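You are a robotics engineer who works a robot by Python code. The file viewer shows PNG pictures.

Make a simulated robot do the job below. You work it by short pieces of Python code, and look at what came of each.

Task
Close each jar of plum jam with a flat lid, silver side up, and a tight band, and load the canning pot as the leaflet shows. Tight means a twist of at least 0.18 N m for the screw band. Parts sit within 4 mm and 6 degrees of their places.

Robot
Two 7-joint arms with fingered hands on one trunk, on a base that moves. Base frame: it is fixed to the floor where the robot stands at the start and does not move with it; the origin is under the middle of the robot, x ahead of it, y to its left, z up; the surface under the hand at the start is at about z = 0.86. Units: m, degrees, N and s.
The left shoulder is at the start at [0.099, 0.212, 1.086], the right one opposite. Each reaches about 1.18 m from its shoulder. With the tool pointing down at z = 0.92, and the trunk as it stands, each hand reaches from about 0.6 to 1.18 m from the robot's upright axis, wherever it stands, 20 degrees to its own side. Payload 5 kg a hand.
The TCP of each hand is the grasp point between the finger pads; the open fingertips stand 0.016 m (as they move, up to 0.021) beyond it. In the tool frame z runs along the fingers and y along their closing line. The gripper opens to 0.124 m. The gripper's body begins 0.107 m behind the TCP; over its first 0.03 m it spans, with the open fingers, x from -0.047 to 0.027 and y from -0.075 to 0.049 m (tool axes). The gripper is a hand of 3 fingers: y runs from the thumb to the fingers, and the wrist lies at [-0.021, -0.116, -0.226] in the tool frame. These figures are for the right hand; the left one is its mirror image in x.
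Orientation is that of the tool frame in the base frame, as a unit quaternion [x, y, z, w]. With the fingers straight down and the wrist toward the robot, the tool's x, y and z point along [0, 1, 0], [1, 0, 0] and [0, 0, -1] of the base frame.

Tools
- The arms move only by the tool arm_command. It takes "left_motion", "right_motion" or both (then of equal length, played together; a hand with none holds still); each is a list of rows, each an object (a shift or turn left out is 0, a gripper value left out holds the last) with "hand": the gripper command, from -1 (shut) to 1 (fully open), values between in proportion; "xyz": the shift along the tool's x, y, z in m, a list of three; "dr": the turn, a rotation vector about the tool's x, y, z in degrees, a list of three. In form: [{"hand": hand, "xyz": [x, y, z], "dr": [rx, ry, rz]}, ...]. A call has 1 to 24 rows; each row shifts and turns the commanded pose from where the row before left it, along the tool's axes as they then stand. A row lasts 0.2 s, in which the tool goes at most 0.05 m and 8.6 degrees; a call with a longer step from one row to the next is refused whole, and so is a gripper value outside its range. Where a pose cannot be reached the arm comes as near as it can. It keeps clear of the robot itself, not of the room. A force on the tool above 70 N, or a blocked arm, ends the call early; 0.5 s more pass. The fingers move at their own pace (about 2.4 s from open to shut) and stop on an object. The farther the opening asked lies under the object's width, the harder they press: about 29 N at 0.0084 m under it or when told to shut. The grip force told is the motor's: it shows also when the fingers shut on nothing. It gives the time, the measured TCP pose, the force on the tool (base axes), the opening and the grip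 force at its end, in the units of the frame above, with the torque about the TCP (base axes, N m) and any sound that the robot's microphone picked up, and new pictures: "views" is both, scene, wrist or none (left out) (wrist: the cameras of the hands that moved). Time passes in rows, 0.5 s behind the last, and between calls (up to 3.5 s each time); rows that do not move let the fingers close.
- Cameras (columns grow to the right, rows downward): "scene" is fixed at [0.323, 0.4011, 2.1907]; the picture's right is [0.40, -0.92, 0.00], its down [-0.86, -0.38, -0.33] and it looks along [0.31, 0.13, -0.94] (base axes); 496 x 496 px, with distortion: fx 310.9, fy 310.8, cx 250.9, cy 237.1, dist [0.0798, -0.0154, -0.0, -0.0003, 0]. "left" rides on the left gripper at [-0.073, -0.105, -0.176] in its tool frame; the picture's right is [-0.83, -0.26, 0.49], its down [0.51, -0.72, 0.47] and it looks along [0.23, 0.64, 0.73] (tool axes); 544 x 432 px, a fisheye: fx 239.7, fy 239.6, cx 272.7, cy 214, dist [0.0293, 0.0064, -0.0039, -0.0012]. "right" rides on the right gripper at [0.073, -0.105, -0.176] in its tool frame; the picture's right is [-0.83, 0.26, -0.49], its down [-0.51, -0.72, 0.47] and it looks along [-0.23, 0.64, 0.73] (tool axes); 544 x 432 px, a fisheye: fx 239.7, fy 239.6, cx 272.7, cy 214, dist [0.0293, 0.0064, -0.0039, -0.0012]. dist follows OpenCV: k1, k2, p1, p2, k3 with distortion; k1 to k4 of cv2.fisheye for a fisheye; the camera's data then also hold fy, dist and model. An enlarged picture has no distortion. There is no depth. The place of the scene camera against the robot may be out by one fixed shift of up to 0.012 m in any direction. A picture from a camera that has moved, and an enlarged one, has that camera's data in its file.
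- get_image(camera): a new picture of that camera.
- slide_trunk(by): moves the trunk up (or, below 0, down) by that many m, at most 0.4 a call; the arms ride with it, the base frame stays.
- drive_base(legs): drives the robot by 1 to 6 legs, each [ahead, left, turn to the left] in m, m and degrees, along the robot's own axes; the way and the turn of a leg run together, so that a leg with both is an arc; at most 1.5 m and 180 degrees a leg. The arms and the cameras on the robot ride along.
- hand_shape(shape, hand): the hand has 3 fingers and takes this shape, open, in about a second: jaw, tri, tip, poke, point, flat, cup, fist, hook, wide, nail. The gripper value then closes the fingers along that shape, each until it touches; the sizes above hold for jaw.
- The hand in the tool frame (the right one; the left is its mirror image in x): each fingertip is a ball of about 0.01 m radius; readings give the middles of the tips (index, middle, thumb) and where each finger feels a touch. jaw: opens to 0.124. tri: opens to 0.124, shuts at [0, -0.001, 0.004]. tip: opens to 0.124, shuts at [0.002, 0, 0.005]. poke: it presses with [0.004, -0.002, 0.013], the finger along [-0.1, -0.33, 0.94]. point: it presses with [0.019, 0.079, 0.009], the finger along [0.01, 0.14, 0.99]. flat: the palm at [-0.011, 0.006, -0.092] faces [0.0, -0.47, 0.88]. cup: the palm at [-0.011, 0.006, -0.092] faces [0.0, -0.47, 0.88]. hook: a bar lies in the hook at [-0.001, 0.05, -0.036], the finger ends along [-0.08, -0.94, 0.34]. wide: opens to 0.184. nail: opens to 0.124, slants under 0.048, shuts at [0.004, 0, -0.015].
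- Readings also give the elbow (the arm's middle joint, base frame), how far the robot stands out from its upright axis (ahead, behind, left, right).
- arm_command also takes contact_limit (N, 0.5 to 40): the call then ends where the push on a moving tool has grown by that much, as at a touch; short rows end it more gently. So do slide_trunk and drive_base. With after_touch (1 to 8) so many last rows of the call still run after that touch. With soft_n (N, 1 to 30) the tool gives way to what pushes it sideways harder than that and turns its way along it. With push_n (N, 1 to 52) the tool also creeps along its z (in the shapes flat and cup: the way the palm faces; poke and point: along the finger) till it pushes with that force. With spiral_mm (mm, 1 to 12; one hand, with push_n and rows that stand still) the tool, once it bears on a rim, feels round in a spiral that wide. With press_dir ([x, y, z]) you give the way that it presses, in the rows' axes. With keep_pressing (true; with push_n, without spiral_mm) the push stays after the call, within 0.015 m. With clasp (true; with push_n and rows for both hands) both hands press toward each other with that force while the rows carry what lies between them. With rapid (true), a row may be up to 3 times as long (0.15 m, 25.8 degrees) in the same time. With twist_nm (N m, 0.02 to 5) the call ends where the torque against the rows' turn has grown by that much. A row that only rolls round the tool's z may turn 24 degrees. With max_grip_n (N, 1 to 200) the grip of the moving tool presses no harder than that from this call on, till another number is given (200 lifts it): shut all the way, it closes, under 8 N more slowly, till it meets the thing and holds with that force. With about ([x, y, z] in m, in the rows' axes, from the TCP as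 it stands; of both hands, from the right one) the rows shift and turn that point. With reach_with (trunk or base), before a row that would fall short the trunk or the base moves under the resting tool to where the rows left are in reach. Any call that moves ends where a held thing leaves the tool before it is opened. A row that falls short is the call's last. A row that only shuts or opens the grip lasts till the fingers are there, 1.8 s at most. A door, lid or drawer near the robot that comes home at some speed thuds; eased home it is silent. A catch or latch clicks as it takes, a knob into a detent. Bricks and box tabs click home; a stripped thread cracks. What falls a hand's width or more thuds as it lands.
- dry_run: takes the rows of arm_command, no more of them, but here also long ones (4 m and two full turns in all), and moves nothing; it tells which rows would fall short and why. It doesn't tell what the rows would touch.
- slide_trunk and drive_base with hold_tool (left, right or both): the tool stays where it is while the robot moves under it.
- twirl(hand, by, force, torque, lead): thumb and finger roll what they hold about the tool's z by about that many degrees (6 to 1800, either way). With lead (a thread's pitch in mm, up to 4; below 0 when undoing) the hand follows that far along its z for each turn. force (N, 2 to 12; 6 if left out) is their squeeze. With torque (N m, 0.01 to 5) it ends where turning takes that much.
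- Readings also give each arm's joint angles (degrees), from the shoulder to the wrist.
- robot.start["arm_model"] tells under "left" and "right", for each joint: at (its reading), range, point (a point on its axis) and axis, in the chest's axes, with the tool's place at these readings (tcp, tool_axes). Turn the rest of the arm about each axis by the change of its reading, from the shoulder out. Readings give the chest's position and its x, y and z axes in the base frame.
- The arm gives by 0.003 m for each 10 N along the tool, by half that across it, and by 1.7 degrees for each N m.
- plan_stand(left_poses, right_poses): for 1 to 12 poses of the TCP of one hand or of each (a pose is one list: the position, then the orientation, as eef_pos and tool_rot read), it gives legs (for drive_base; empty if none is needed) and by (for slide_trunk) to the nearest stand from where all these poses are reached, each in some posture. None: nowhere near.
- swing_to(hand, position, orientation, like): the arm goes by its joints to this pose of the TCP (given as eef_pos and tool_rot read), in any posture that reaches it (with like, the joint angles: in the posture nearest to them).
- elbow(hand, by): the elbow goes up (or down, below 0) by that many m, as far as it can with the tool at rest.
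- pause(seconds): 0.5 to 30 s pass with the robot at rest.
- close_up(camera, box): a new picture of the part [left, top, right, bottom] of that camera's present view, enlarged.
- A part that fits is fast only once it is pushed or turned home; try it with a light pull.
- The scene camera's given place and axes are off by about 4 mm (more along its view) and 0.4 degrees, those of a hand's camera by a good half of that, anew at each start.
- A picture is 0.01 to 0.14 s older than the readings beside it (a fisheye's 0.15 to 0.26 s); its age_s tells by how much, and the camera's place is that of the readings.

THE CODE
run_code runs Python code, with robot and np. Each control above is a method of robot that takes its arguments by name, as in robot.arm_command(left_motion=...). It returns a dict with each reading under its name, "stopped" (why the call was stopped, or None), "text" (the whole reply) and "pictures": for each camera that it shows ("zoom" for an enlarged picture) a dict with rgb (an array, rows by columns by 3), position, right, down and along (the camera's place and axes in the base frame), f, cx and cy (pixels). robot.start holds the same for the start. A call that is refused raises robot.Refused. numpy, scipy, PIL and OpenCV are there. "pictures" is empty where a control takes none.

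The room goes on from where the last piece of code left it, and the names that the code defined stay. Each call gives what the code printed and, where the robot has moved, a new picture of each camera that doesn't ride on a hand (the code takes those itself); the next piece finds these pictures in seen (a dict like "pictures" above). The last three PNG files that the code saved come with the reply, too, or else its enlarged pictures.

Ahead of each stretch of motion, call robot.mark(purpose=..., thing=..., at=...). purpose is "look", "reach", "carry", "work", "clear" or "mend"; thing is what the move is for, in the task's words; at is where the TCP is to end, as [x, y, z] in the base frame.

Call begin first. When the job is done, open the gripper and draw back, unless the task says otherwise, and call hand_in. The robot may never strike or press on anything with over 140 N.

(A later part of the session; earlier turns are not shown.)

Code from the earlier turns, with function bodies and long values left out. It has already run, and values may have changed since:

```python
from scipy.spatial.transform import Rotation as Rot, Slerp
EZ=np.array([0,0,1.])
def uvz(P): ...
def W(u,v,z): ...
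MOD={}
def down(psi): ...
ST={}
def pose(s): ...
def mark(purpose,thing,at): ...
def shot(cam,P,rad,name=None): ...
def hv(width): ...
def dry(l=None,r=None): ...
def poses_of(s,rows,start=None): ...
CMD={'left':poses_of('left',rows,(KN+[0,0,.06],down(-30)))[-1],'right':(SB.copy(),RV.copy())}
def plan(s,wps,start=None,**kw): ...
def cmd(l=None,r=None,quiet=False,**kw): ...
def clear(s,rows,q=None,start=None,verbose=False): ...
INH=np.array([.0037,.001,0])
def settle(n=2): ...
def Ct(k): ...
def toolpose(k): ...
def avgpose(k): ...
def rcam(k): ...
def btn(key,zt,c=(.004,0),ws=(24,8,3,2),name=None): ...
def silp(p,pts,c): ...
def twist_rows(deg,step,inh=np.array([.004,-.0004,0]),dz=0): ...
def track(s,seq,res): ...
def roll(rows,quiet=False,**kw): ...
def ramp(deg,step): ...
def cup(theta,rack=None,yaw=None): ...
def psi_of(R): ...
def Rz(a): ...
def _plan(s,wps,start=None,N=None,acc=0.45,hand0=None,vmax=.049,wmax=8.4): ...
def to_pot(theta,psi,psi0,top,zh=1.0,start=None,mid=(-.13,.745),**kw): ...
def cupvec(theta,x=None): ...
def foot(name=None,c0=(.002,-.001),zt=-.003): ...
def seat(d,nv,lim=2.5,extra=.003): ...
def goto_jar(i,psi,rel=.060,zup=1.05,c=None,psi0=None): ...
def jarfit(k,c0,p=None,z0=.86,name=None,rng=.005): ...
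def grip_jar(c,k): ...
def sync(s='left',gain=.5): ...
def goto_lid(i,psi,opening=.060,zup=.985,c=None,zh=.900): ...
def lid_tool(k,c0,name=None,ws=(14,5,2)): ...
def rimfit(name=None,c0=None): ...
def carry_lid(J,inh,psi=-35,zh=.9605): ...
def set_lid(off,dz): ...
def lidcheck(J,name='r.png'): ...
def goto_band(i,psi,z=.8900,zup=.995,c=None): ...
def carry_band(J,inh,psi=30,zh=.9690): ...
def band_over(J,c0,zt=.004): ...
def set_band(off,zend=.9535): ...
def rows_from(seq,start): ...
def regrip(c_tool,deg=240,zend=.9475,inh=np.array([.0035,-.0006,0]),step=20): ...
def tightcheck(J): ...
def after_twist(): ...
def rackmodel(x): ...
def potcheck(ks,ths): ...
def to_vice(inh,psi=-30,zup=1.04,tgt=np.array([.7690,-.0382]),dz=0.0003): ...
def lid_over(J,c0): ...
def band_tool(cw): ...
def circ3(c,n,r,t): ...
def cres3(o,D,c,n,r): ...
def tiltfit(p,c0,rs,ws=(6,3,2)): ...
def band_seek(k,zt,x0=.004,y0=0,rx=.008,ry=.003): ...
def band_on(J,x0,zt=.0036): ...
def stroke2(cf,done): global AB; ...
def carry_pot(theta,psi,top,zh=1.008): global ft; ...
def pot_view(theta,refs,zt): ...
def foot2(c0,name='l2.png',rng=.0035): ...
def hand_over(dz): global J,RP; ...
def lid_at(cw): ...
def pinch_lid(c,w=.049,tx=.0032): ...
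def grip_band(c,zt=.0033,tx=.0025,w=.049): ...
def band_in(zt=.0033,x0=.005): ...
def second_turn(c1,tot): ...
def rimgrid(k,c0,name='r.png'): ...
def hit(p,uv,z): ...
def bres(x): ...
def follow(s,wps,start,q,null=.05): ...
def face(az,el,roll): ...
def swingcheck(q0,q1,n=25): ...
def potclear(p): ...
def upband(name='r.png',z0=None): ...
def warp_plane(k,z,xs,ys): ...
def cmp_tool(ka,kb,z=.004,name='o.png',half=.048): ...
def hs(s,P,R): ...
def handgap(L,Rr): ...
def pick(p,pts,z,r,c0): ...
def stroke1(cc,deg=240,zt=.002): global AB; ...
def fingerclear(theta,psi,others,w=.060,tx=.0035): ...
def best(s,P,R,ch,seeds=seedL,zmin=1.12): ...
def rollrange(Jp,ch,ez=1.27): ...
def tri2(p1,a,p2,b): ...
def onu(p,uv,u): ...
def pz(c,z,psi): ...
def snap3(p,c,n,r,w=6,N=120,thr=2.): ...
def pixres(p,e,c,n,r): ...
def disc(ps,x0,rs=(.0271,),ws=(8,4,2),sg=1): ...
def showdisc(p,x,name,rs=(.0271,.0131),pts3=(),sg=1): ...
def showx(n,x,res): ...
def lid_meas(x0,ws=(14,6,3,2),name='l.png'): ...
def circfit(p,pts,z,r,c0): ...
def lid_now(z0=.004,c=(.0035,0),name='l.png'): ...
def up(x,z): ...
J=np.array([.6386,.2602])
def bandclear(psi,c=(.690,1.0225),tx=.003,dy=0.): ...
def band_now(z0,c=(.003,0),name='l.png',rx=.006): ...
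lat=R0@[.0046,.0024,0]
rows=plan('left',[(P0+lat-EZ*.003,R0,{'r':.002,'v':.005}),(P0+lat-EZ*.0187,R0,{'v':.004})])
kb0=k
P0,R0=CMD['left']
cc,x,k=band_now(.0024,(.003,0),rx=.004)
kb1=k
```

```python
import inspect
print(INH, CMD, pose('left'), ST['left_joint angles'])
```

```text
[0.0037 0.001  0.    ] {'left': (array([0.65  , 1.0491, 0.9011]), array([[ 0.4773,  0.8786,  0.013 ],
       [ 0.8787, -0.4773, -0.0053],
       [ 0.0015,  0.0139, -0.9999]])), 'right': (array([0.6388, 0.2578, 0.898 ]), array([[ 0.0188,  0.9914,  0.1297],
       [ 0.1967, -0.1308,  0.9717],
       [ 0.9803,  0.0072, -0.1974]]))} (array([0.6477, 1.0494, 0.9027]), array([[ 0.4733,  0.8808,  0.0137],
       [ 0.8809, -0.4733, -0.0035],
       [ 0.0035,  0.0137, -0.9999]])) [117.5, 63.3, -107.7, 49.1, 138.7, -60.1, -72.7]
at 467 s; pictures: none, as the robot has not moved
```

```python
sync('left',.4)
P0,R0=CMD['left']; print(uvz(P0),psi_of(R0))
inh=np.array([.0036,-.0006,0])
tilt=down(psi_of(R0)).T@R0   # keep band as level as it is
def pz(c,z,psi):
    R=down(psi)@tilt; return np.array([c[0],c[1],z])-R@inh,R
c0=(P0+R0@inh)[:2]
m1=W(.55,.95,0)[:2]; m2=W(.06,.72,0)[:2]
wps=[(*pz(c0,1.01,-50),{'r':.05}),(*pz(m1,1.065,-35),{'r':.08}),(*pz(J,1.065,26),{'r':.045}),(*pz(J,.969,30),{'v':.035})]
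for vm in (.049,.055,.06,.065):
    rows=plan('left',wps,vmax=vm,acc=.35)
    print(vm,len(rows))
    if len(rows)<=24: break
for P,R in poses_of('left',rows,CMD['left']): print(uvz(P).round(3),round(psi_of(R)))
clear('left',rows,verbose=True); dry(rows); handgap(rows,[{} for _ in rows])
print(np.degrees(Rot.from_matrix(tilt).as_rotvec()))
```

```text
[0.6892 1.0233 0.9018] -52.70796184774493
0.049 23
[0.689 1.023 0.916] -52
[0.689 1.023 0.946] -52
[0.684 1.021 0.991] -50
[0.653 1.005 1.023] -46
[0.613 0.983 1.039] -42
[0.572 0.962 1.053] -38
[0.529 0.942 1.061] -33
[0.486 0.921 1.065] -29
[0.442 0.902 1.065] -24
[0.398 0.882 1.065] -19
[0.354 0.862 1.065] -15
[0.31  0.843 1.065] -10
[0.266 0.823 1.065] -5
[0.222 0.803 1.065] -1
[0.178 0.784 1.065] 4
[0.134 0.764 1.065] 9
[0.09  0.744 1.065] 13
[0.046 0.725 1.065] 18
[0.002 0.705 1.064] 23
[-0.025  0.693  1.044] 26
[-0.029  0.691  1.01 ] 28
[-0.028  0.691  0.981] 29
[-0.028  0.691  0.969] 30
1 [ 117   64 -105   50  136  -61  -71] [0.72 0.54 1.22]
2 [ 119   65 -102   51  132  -63  -67] [0.72 0.53 1.23]
3 [ 122   66 -100   55  128  -65  -61] [0.73 0.52 1.24]
4 [ 126   70 -100   65  121  -62  -49] [0.75 0.49 1.25]
5 [ 128   74 -100   76  114  -59  -36] [0.77 0.47 1.26]
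6 [129  76 -99  86 106 -57 -22] [0.78 0.45 1.26]
7 [130  77 -98  95  97 -56  -7] [0.78 0.44 1.26]
8 [130  77 -97 102  89 -56   7] [0.78 0.44 1.26]
9 [129  76 -97 109  81 -58  22] [0.78 0.45 1.26]
10 [129  74 -96 114  74 -61  35] [0.77 0.46 1.26]
11 [128  71 -94 119  68 -66  48] [0.76 0.49 1.26]
12 [127  67 -94 123  64 -72  60] [0.74 0.51 1.27]
13 [127  62 -93 126  61 -78  71] [0.71 0.55 1.27]
14 [126  56 -92 128  60 -85  82] [0.67 0.58 1.28]
15 [126  49 -92 128  60 -92  92] [0.63 0.62 1.28]
16 [127  42 -92 128  61 -98 102] [0.58 0.65 1.29]
17 [ 127   35  -92  126   63 -103  111] [0.52 0.67 1.3 ]
18 [ 128   27  -93  124   67 -107  120] [0.46 0.69 1.31]
19 [ 129   20  -94  120   71 -110  128] [0.4  0.7  1.32]
20 [ 129   15  -96  118   72 -110  135] [0.36 0.7  1.32]
21 [ 128   14 -100  117   72 -108  138] [0.35 0.7  1.31]
22 [ 127   13 -102  116   71 -107  141] [0.34 0.7  1.3 ]
23 [ 127   12 -104  116   70 -105  142] [0.34 0.7  1.3 ]
23 rows: pot clearance 0.171, joint margin 5, err 0.000, end q [ 127   12 -104  116   70 -105  142] elb [0.34 0.7  1.3 ]
23 rows; ['every row is in reach']
[(724, -9), (728, -9), (728, -9), (701, -9), (662, -9), (623, -9), (583, -9), (541, -9), (498, -9), (451, -9), (403, -9), (356, -9), (310, -9), (265, -9), (224, -9), (187, -9), (157, -9), (138, -9), (117, -9), (82, -9), (51, -9), (30, -9), (22, -9)]
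[-0.7935  0.1313 -0.0009]
at 467 s; pictures: scene
```

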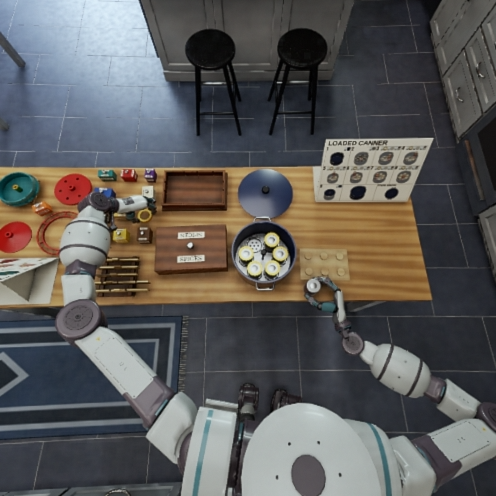

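```python
print(np.degrees(MOD['left']['rng']).round())
qe=clear('left',rows)
Pe,Re=poses_of('left',rows,CMD['left'])[-1]
q2=clear('left',[{'xyz':[0,0,.015]}]+[{'dr':[0,0,15]}]*16,q=qe,start=(Pe,Re),verbose=True)
d=dry(rows[:22]+[{'xyz':[0,0,.03],'dr':[0,0,120]},{'dr':[0,0,120]}])
```

```text
[[ -66.  170.]
 [ -23.  147.]
 [-147.  147.]
 [   2.  144.]
 [-164.  164.]
 [-115.  115.]
 [-172.  172.]]
23 rows: pot clearance 0.171, joint margin 5, err 0.000, end q [ 127   12 -104  116   70 -105  142] elb [0.34 0.7  1.3 ]
1 [ 127   12 -106  116   70 -104  143] [0.34 0.71 1.3 ]
2 [ 128   15 -107  120   63  -97  131] [0.36 0.7  1.31]
3 [ 129   19 -108  123   57  -89  118] [0.39 0.7  1.31]
4 [ 129   23 -108  125   53  -80  105] [0.43 0.7  1.31]
5 [ 128   27 -108  126   51  -70   90] [0.46 0.69 1.3 ]
6 [ 128   30 -108  125   53  -59   73] [0.49 0.69 1.3 ]
7 [ 129   32 -109  123   60  -49   54] [0.51 0.68 1.3 ]
8 [ 130   33 -110  120   73  -40   30] [0.51 0.68 1.31]
9 [ 130   33 -111  116   92  -37    1] [0.51 0.68 1.31]
10 [ 126   32 -106  111  107  -42  -26] [0.5  0.68 1.28]
11 [ 121   31 -100  106  116  -53  -46] [0.49 0.69 1.25]
12 [118  28 -96 101 120 -63 -61] [0.47 0.7  1.23]
13 [116  24 -94  96 123 -74 -75] [0.44 0.7  1.22]
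14 [115  21 -92  93 124 -84 -87] [0.41 0.71 1.21]
15 [115  17 -92  90 123 -93 -98] [0.38 0.71 1.21]
16 [ 115   14  -93   88  122 -100 -109] [0.35 0.71 1.21]
17 [ 116   11  -94   87  119 -106 -121] [0.33 0.71 1.22]
17 rows: pot clearance 0.114, joint margin 9, err 0.000, end q [ 116   11  -94   87  119 -106 -121] elb [0.33 0.71 1.22]
24 rows; ['every row is in reach']
at 467 s; pictures: scene
```

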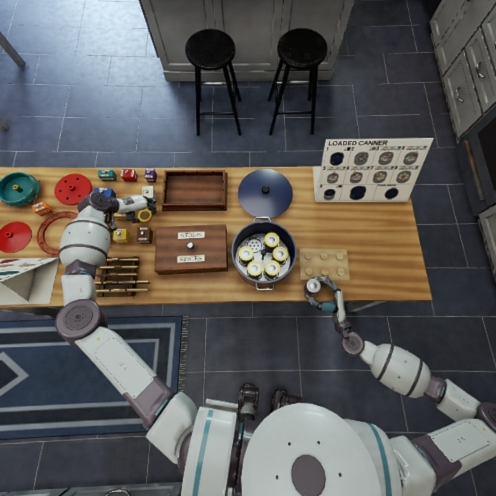

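```python
mark('carry','screw band',Pe)
r=cmd(rows+[{}])
print(ST['left_joint angles'])
kl=shot('left',pose('left')[0]+[0,0,-.01],.05); cmp_tool(kb1,kl,z=.003)
c0=band_seek(kl,.003,x0=.0036,rx=.005,ry=.003); print(c0)
cc,b=band_over(J,c0,zt=.003)
```

```text
dev left [-1.7  1.9  2.6] [-0.01 -0.16  0.17]
t 472.1 stopped: None
  l uvz [-0.0302  0.6933  0.9716] psi 30.2 F [-1.0, -0.1, 0.2] T [-0.01, -0.03, -0.02] w 0.0528 g 5.5 q [ 135   10 -111  116   76  -97  144] elb [0.32 0.69 1.37]
  r uvz [-0.028   0.6878  0.8974] psi -31.8 F [-0.5, -0.9, 0.8] T [-0.03, -0.1, 0.01] w 0.0477 g 29.3 q [ 64  66 -80 130 133  38   5] elb [-0.51  0.23  1.05]
   left_touch : [[-0.0068, 0.0276, 0.0049], [0.0133, 0.0288, 0.0058], [0.0014, -0.0305, 0.0037]]
   right_touch : [[0.008, 0.029, 0.004], [-0.0167, 0.0296, 0.0067], [-0.0005, -0.029, 0.0023]]
   left joints allow a turn about the tool's z of : [110.0, -40.0]
[135.0, 9.5, -111.2, 115.7, 75.9, -97.0, 144.3]
(np.float64(0.003400000000000002), np.float64(-0.000599999999999999))
l_308 band inner [ 3.4 -0.5  3. ] 80 0.52 outer [ 3.5 -0.3  3. ] 55 0.5
free [3.6 0.  3.9]
l_308 button [ 4.2  0.2 24.8] 83 0.38 r 12.99
jar by pose in tool [ 6.4 -0.8 24.8]
band by left [0.6412 0.2585 0.9681] by right [0.6396 0.2578 0.9688] 78 0.56 at left z [0.6421 0.2606 0.9681]
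offset to lid [  0.2   1.1 -21.8] to jar (left) [-2.6  1.7] (right) [-3.5 -0.4] tilt [0.33 0.63]
at 472 s; pictures: scene, l.png, l2.png, r.png
```

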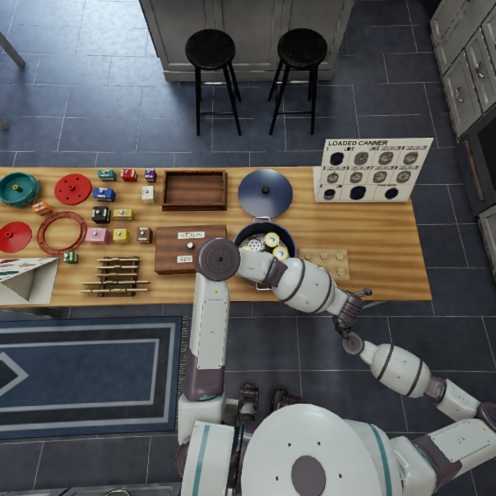

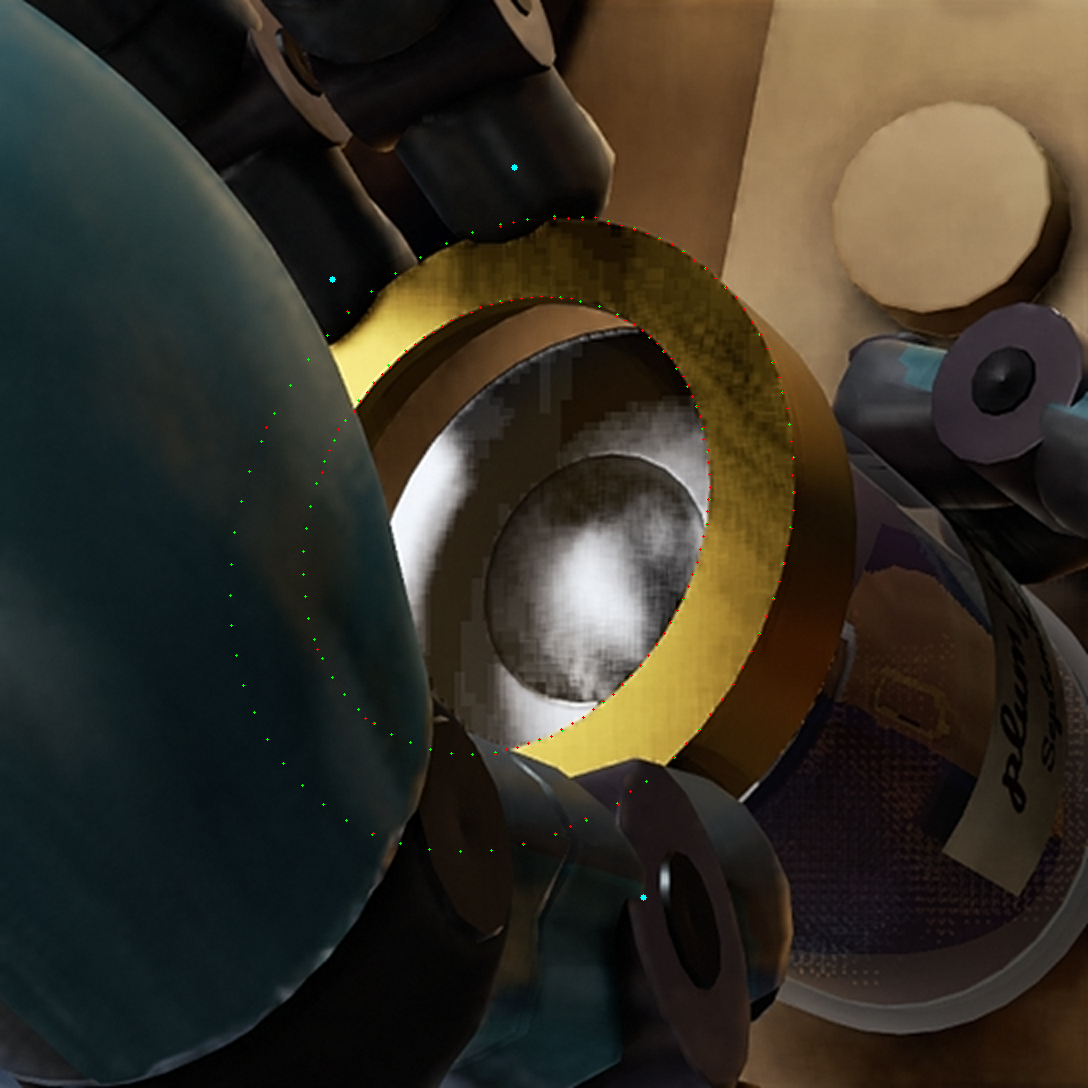

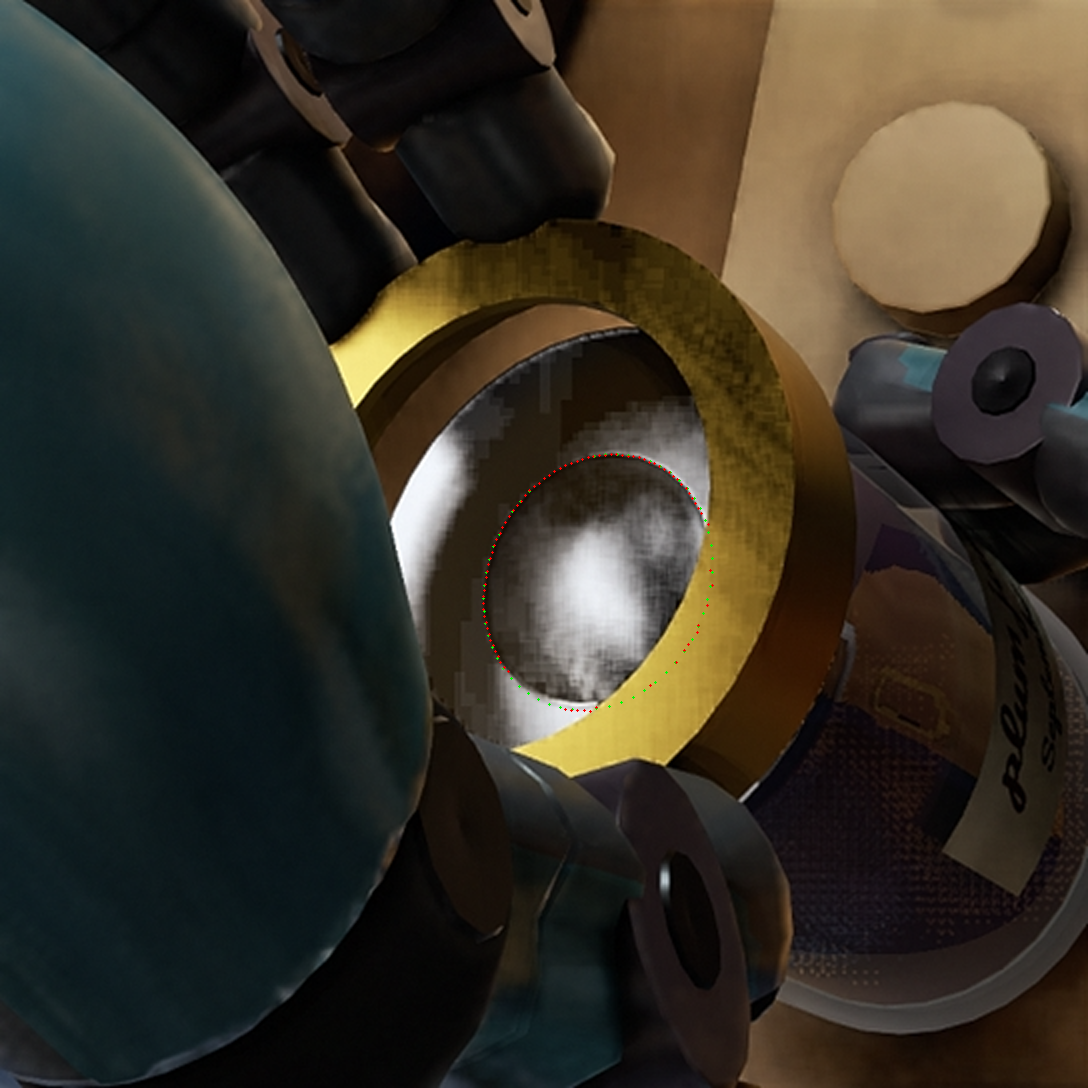

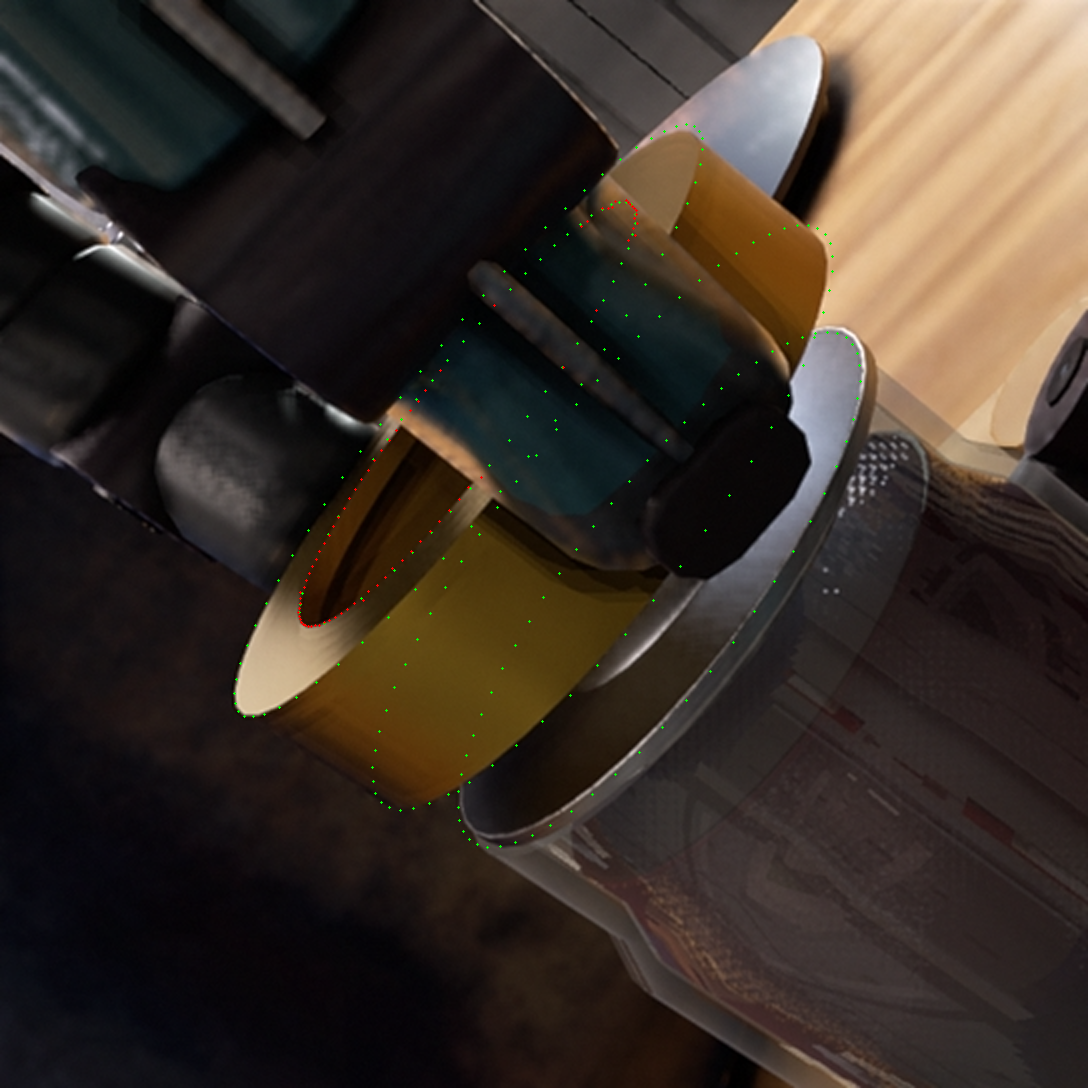

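```python
mark('carry','screw band',[*CMD['left'][0][:2],.955])
r=set_band([0.,.0011],zend=.9545)
cc=band_on(J,.0035,zt=.003)
```

```text
dev left [-1.   0.7  0. ] [-0.01 -0.16  0.17]
t 474.2 stopped: stopped in row 7 (left hand): the force on the tool changed by as much as was asked; the commanded pose now lies on the row's line, as far along as the tool got
  l uvz [-0.0285  0.6925  0.9552] psi 30.2 F [-0.8, -0.5, 1.5] T [0.03, -0.01, 0.0] w 0.0529 g 6.6 q [ 134    9 -112  116   74  -97  145] elb [0.32 0.69 1.35]
  r uvz [-0.0279  0.6877  0.8975] psi -31.8 F [0.7, 0.2, 0.2] T [-0.07, -0.02, -0.01] w 0.0477 g 29.1 q [ 65  66 -80 130 134  38   5] elb [-0.5   0.23  1.05]
   left_touch : [[-0.0077, 0.0276, 0.0045], [0.0144, 0.028, 0.0034], [0.001, -0.03, 0.0033]]
   right_touch : [[0.0071, 0.0297, 0.0038], [-0.0161, 0.0293, 0.0061], [0.0002, -0.0298, 0.0017]]
   left joints allow a turn about the tool's z of : [110.0, -30.0]
   stopped in row 7 (left hand) : the force on the tool changed by as much as was asked; the commanded pose now lies on the row's line, as far along as the tool got
l_310 band inner [ 4.  -0.6  3. ] 78 0.4 outer [ 4.2 -0.5  3. ] 54 0.47
l_310 button [ 3.  -0.7  8.9] 91 0.52 r 12.95
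[ 4.0309 -0.4818  8.9128]
centre [4.7 0.6 5. ] tilt [-0.   0.4] rms 0.106 137
at 474 s; pictures: scene, l.png, r.png
```

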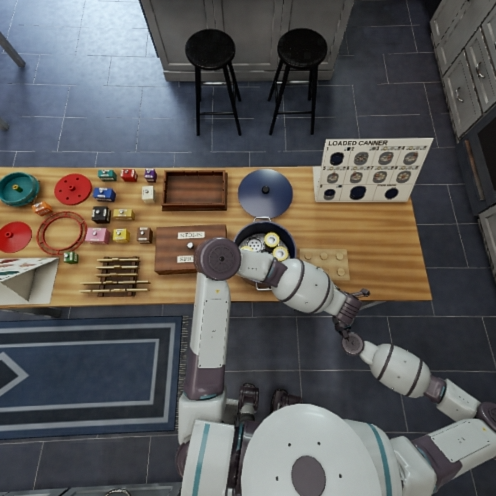

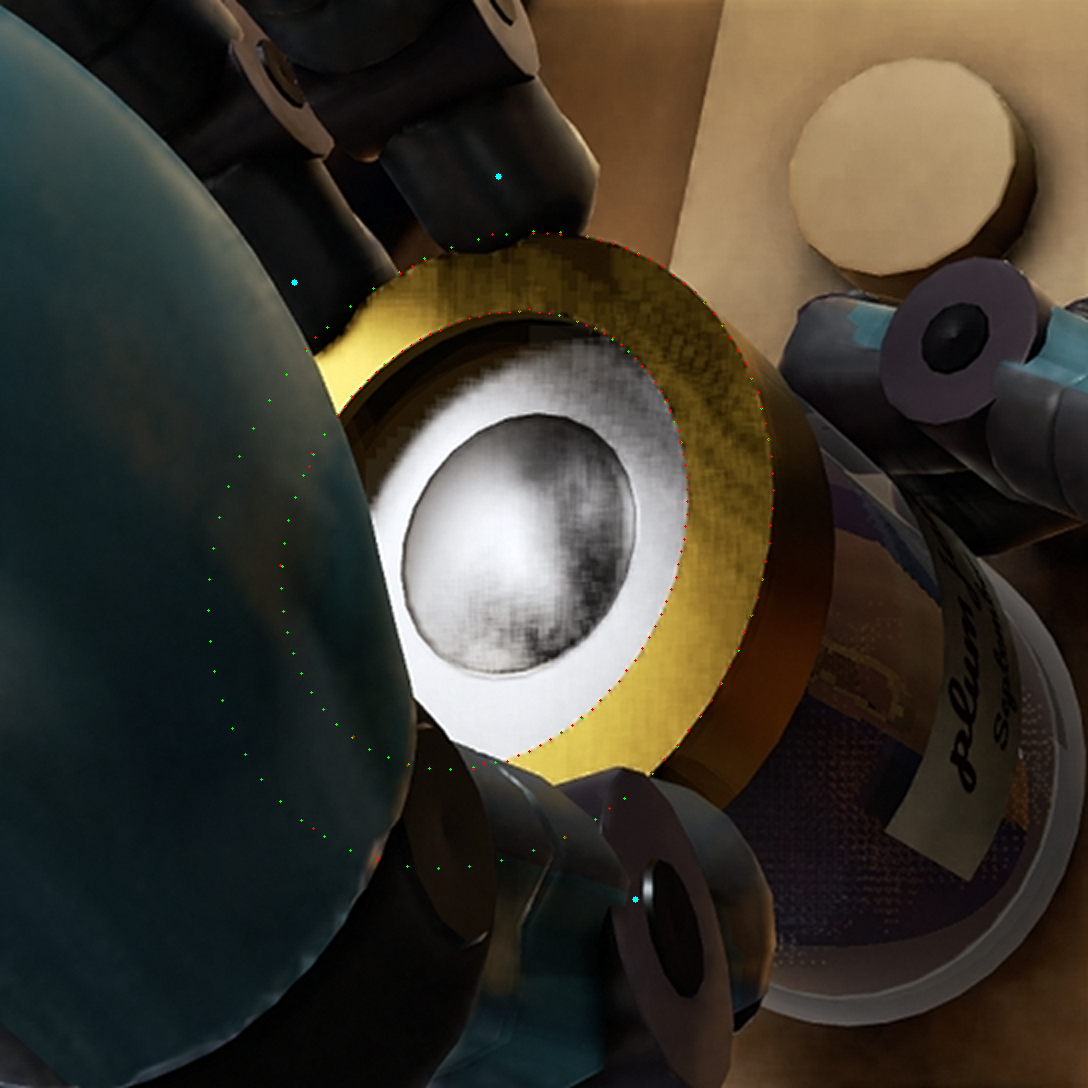

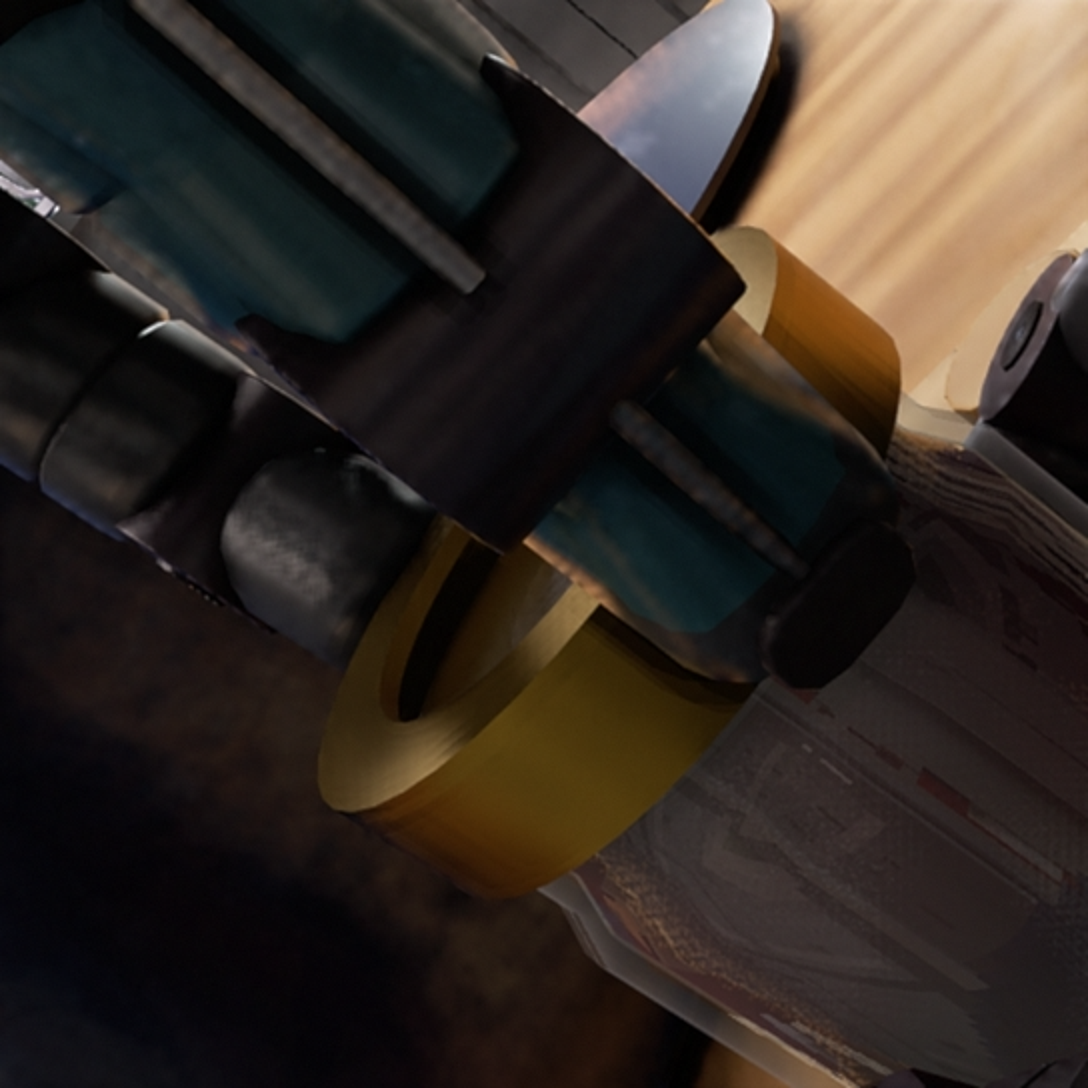

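```python
d=dry(ramp(240,16))
assert 'every row is in reach' in d['text']
tot,c1=stroke1(cc,zt=.003)
```

```text
16 rows; ['every row is in reach']
16 rows 240.0
 dev [-2.3  1.7  0.8] [ 0.33 -0.66  0.27]
t 477.8 stopped: None
  l uvz [-0.0231  0.6925  0.9512] psi 150.3 F [0.4, 3.2, 2.5] T [-0.01, -0.01, 0.02] w 0.052 g 2.6 q [ 116   12  -95   88  120 -105 -122] elb [0.34 0.71 1.22]
  r uvz [-0.0279  0.688   0.8985] psi -31.8 F [0.1, -2.7, 2.2] T [0.0, -0.07, -0.05] w 0.0477 g 29.4 q [ 64  66 -80 130 133  38   5] elb [-0.5   0.23  1.06]
   left_touch : [[-0.0042, 0.0277, 0.0049], [0.0142, 0.0281, 0.0049], [0.0014, -0.0299, 0.0037]]
   right_touch : [[0.0076, 0.0289, 0.0041], [-0.0166, 0.0292, 0.0064], [-0.0002, -0.0293, 0.0021]]
   left joints allow a turn about the tool's z of : [60.0, -270.0]
l_312 band inner [7.  0.1 3. ] 48 0.55 outer [7.  0.6 3. ] 55 0.55
[ 6.1452 -1.4315  0.3281]
r inner [0.638  0.2587 0.9506] 92 0.8348998544646067
at 478 s; pictures: scene, l.png, r.png
```

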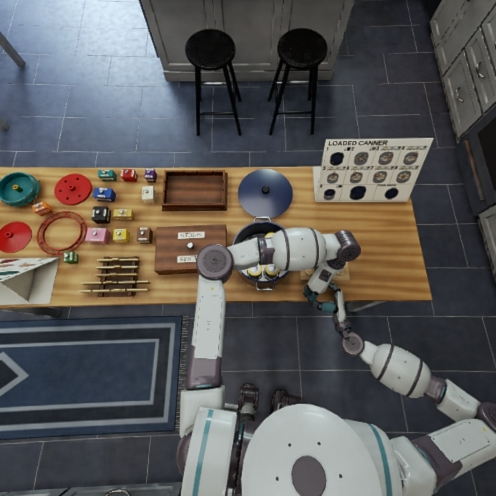

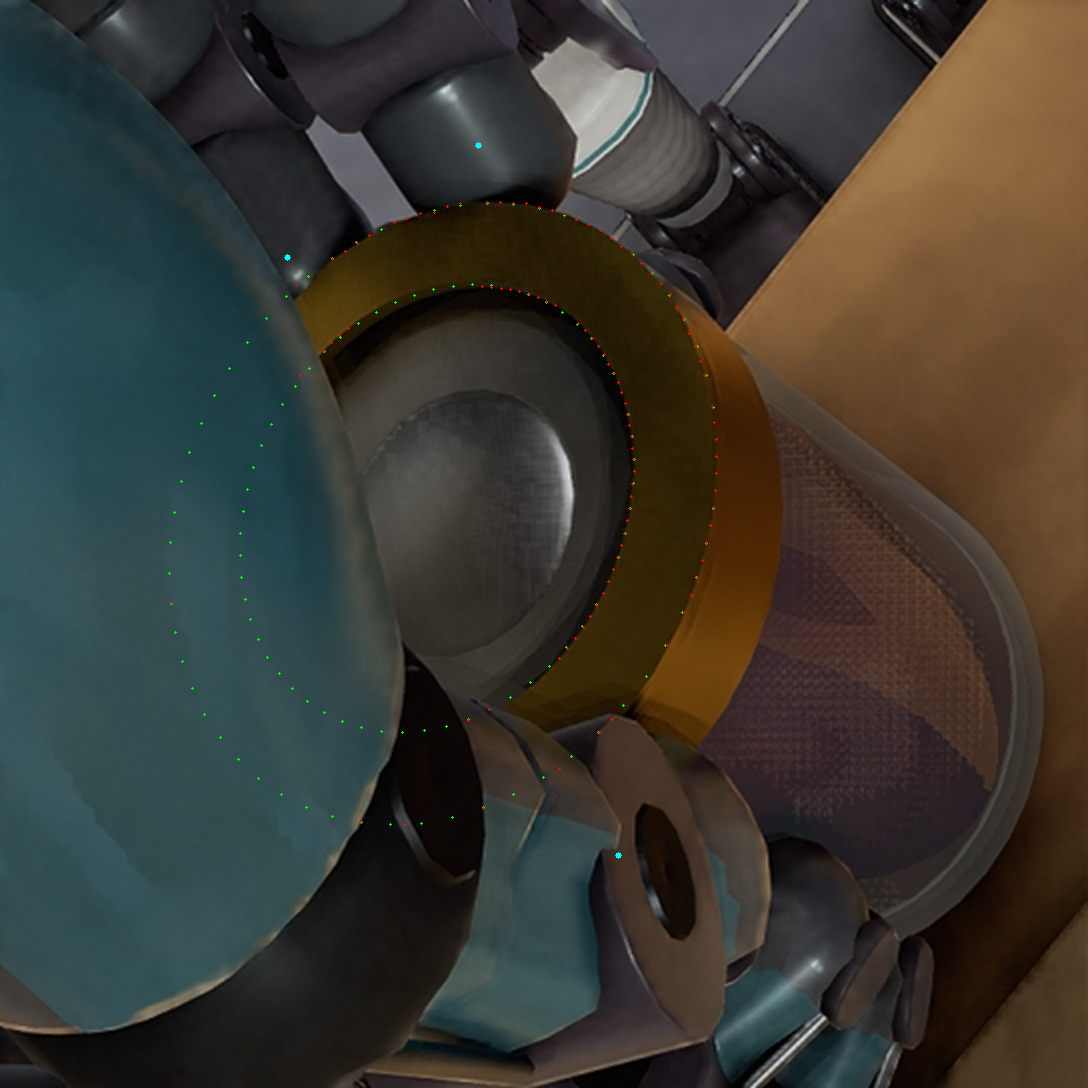

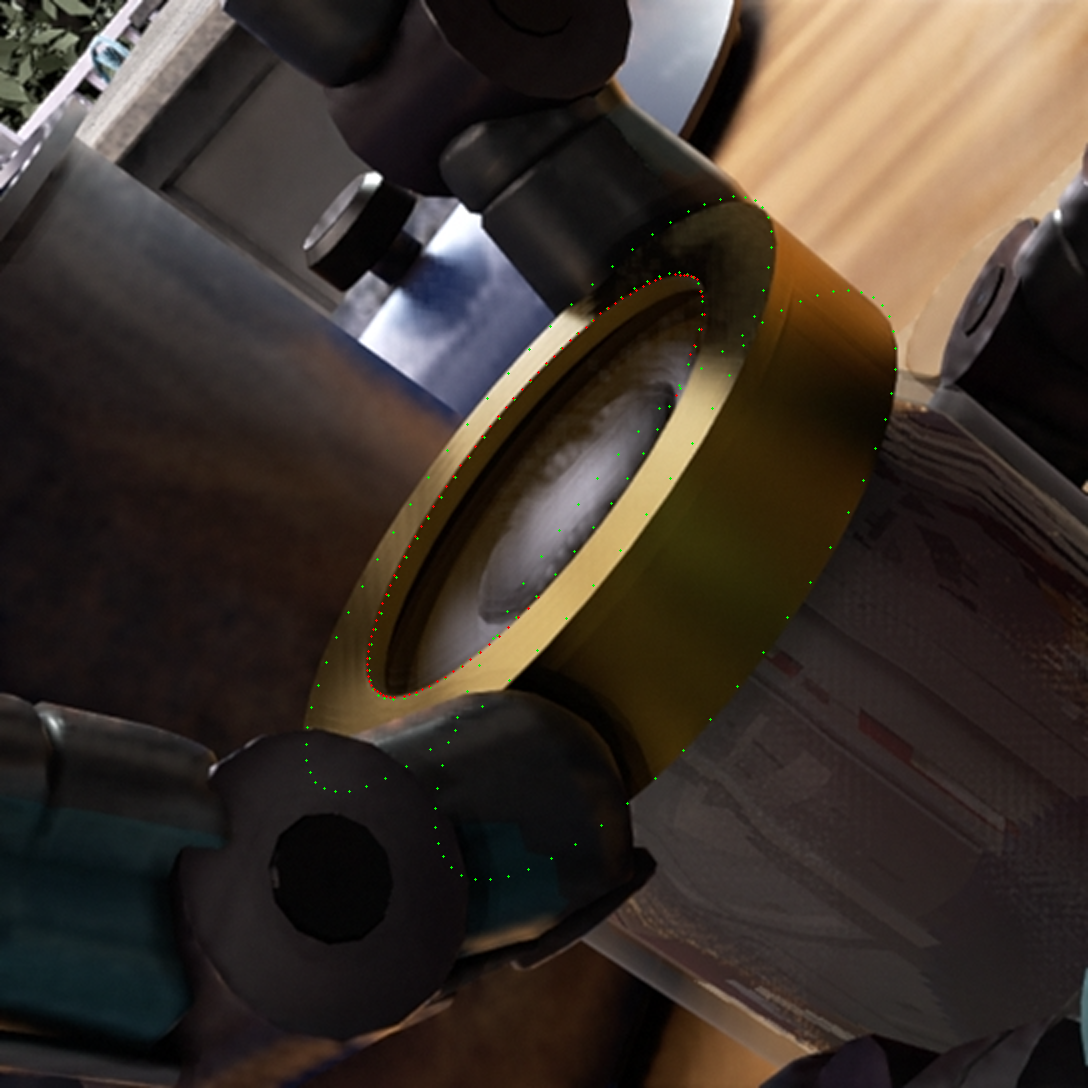

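```python
c1=np.array([.0062,-.0012,.0005])
top=second_turn(c1,tot)
print(top, ST['left_wrist_torque'],ST['right_wrist_torque'])
```

```text
dev left [-1.3 -1.1  0.5] [-0.29  0.15  0.06]
t 483.1 stopped: None
  l uvz [-0.0317  0.6906  0.949 ] psi 30.2 F [0.1, 0.8, 0.2] T [0.0, 0.01, -0.01] w 0.0768 g 0.1 q [ 123   13 -103  116   67 -106  142] elb [0.34 0.71 1.27]
  r uvz [-0.0269  0.6887  0.8991] psi -31.9 F [-0.1, 0.7, 2.1] T [-0.06, -0.06, 0.02] w 0.0472 g 28.9 q [ 64  65 -80 130 133  38   5] elb [-0.5   0.23  1.06]
   left_mean force : [-0.31, 0.05, -0.43]
   right_mean force : [0.51, 0.49, 1.71]
   right_touch : [[0.0081, 0.0294, 0.0039], [-0.0155, 0.0289, 0.0064], [0.0006, -0.029, 0.0021]]
   left joints allow a turn about the tool's z of : [110.0, -30.0]
l_314 band inner [ 5.4 -0.3 -2.6] 72 0.33 outer [ 5.7 -0.4 -2.6] 62 0.4
[ 5.5269 -0.164  -2.3489]
shift [2.4868 0.5561 0.0176]
 dev [-1.3 -0.8  0.1] [ 0.48 -0.38 -0.03]
t 488.8 stopped: stopped in row 20 (left hand): the torque grew by the amount asked; the commanded pose is now the measured one
  l uvz [-0.0235  0.6884  0.9456] psi 155.6 F [0.5, 0.6, 0.3] T [0.0, 0.01, 0.31] w 0.0499 g 15.3 q [ 114   13  -93   88  120 -104 -117] elb [0.35 0.71 1.21]
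  r uvz [-0.0271  0.6887  0.8991] psi -32.6 F [1.2, 1.1, 1.0] T [-0.09, -0.03, -0.26] w 0.047 g 28.8 q [ 64  65 -80 130 134  39   5] elb [-0.5   0.23  1.06]
   left_touch : [[-0.006, 0.0271, 0.0045], [0.0134, 0.0272, 0.0049], [-0.0024, -0.0313, 0.003]]
   right_touch : [[0.0079, 0.0287, 0.0038], [-0.0158, 0.0293, 0.0054], [0.0, -0.0295, 0.0022]]
   left joints allow a turn about the tool's z of : [60.0, -270.0]
   stopped in row 20 (left hand) : the torque grew by the amount asked; the commanded pose is now the measured one
r inner [0.6379 0.2599 0.9479] 118 0.37
l_316 band inner [ 2.3 -2.3 -2.4] 74 0.4 outer [ 2.6 -2.2 -2.4] 55 0.43
[ 2.5236 -1.9084 -1.7083]
[ 0.0025 -0.0019 -0.0017] [0.0, 0.01, 0.31] [-0.09, -0.03, -0.26]
at 489 s; pictures: scene, r.png, l.png
```

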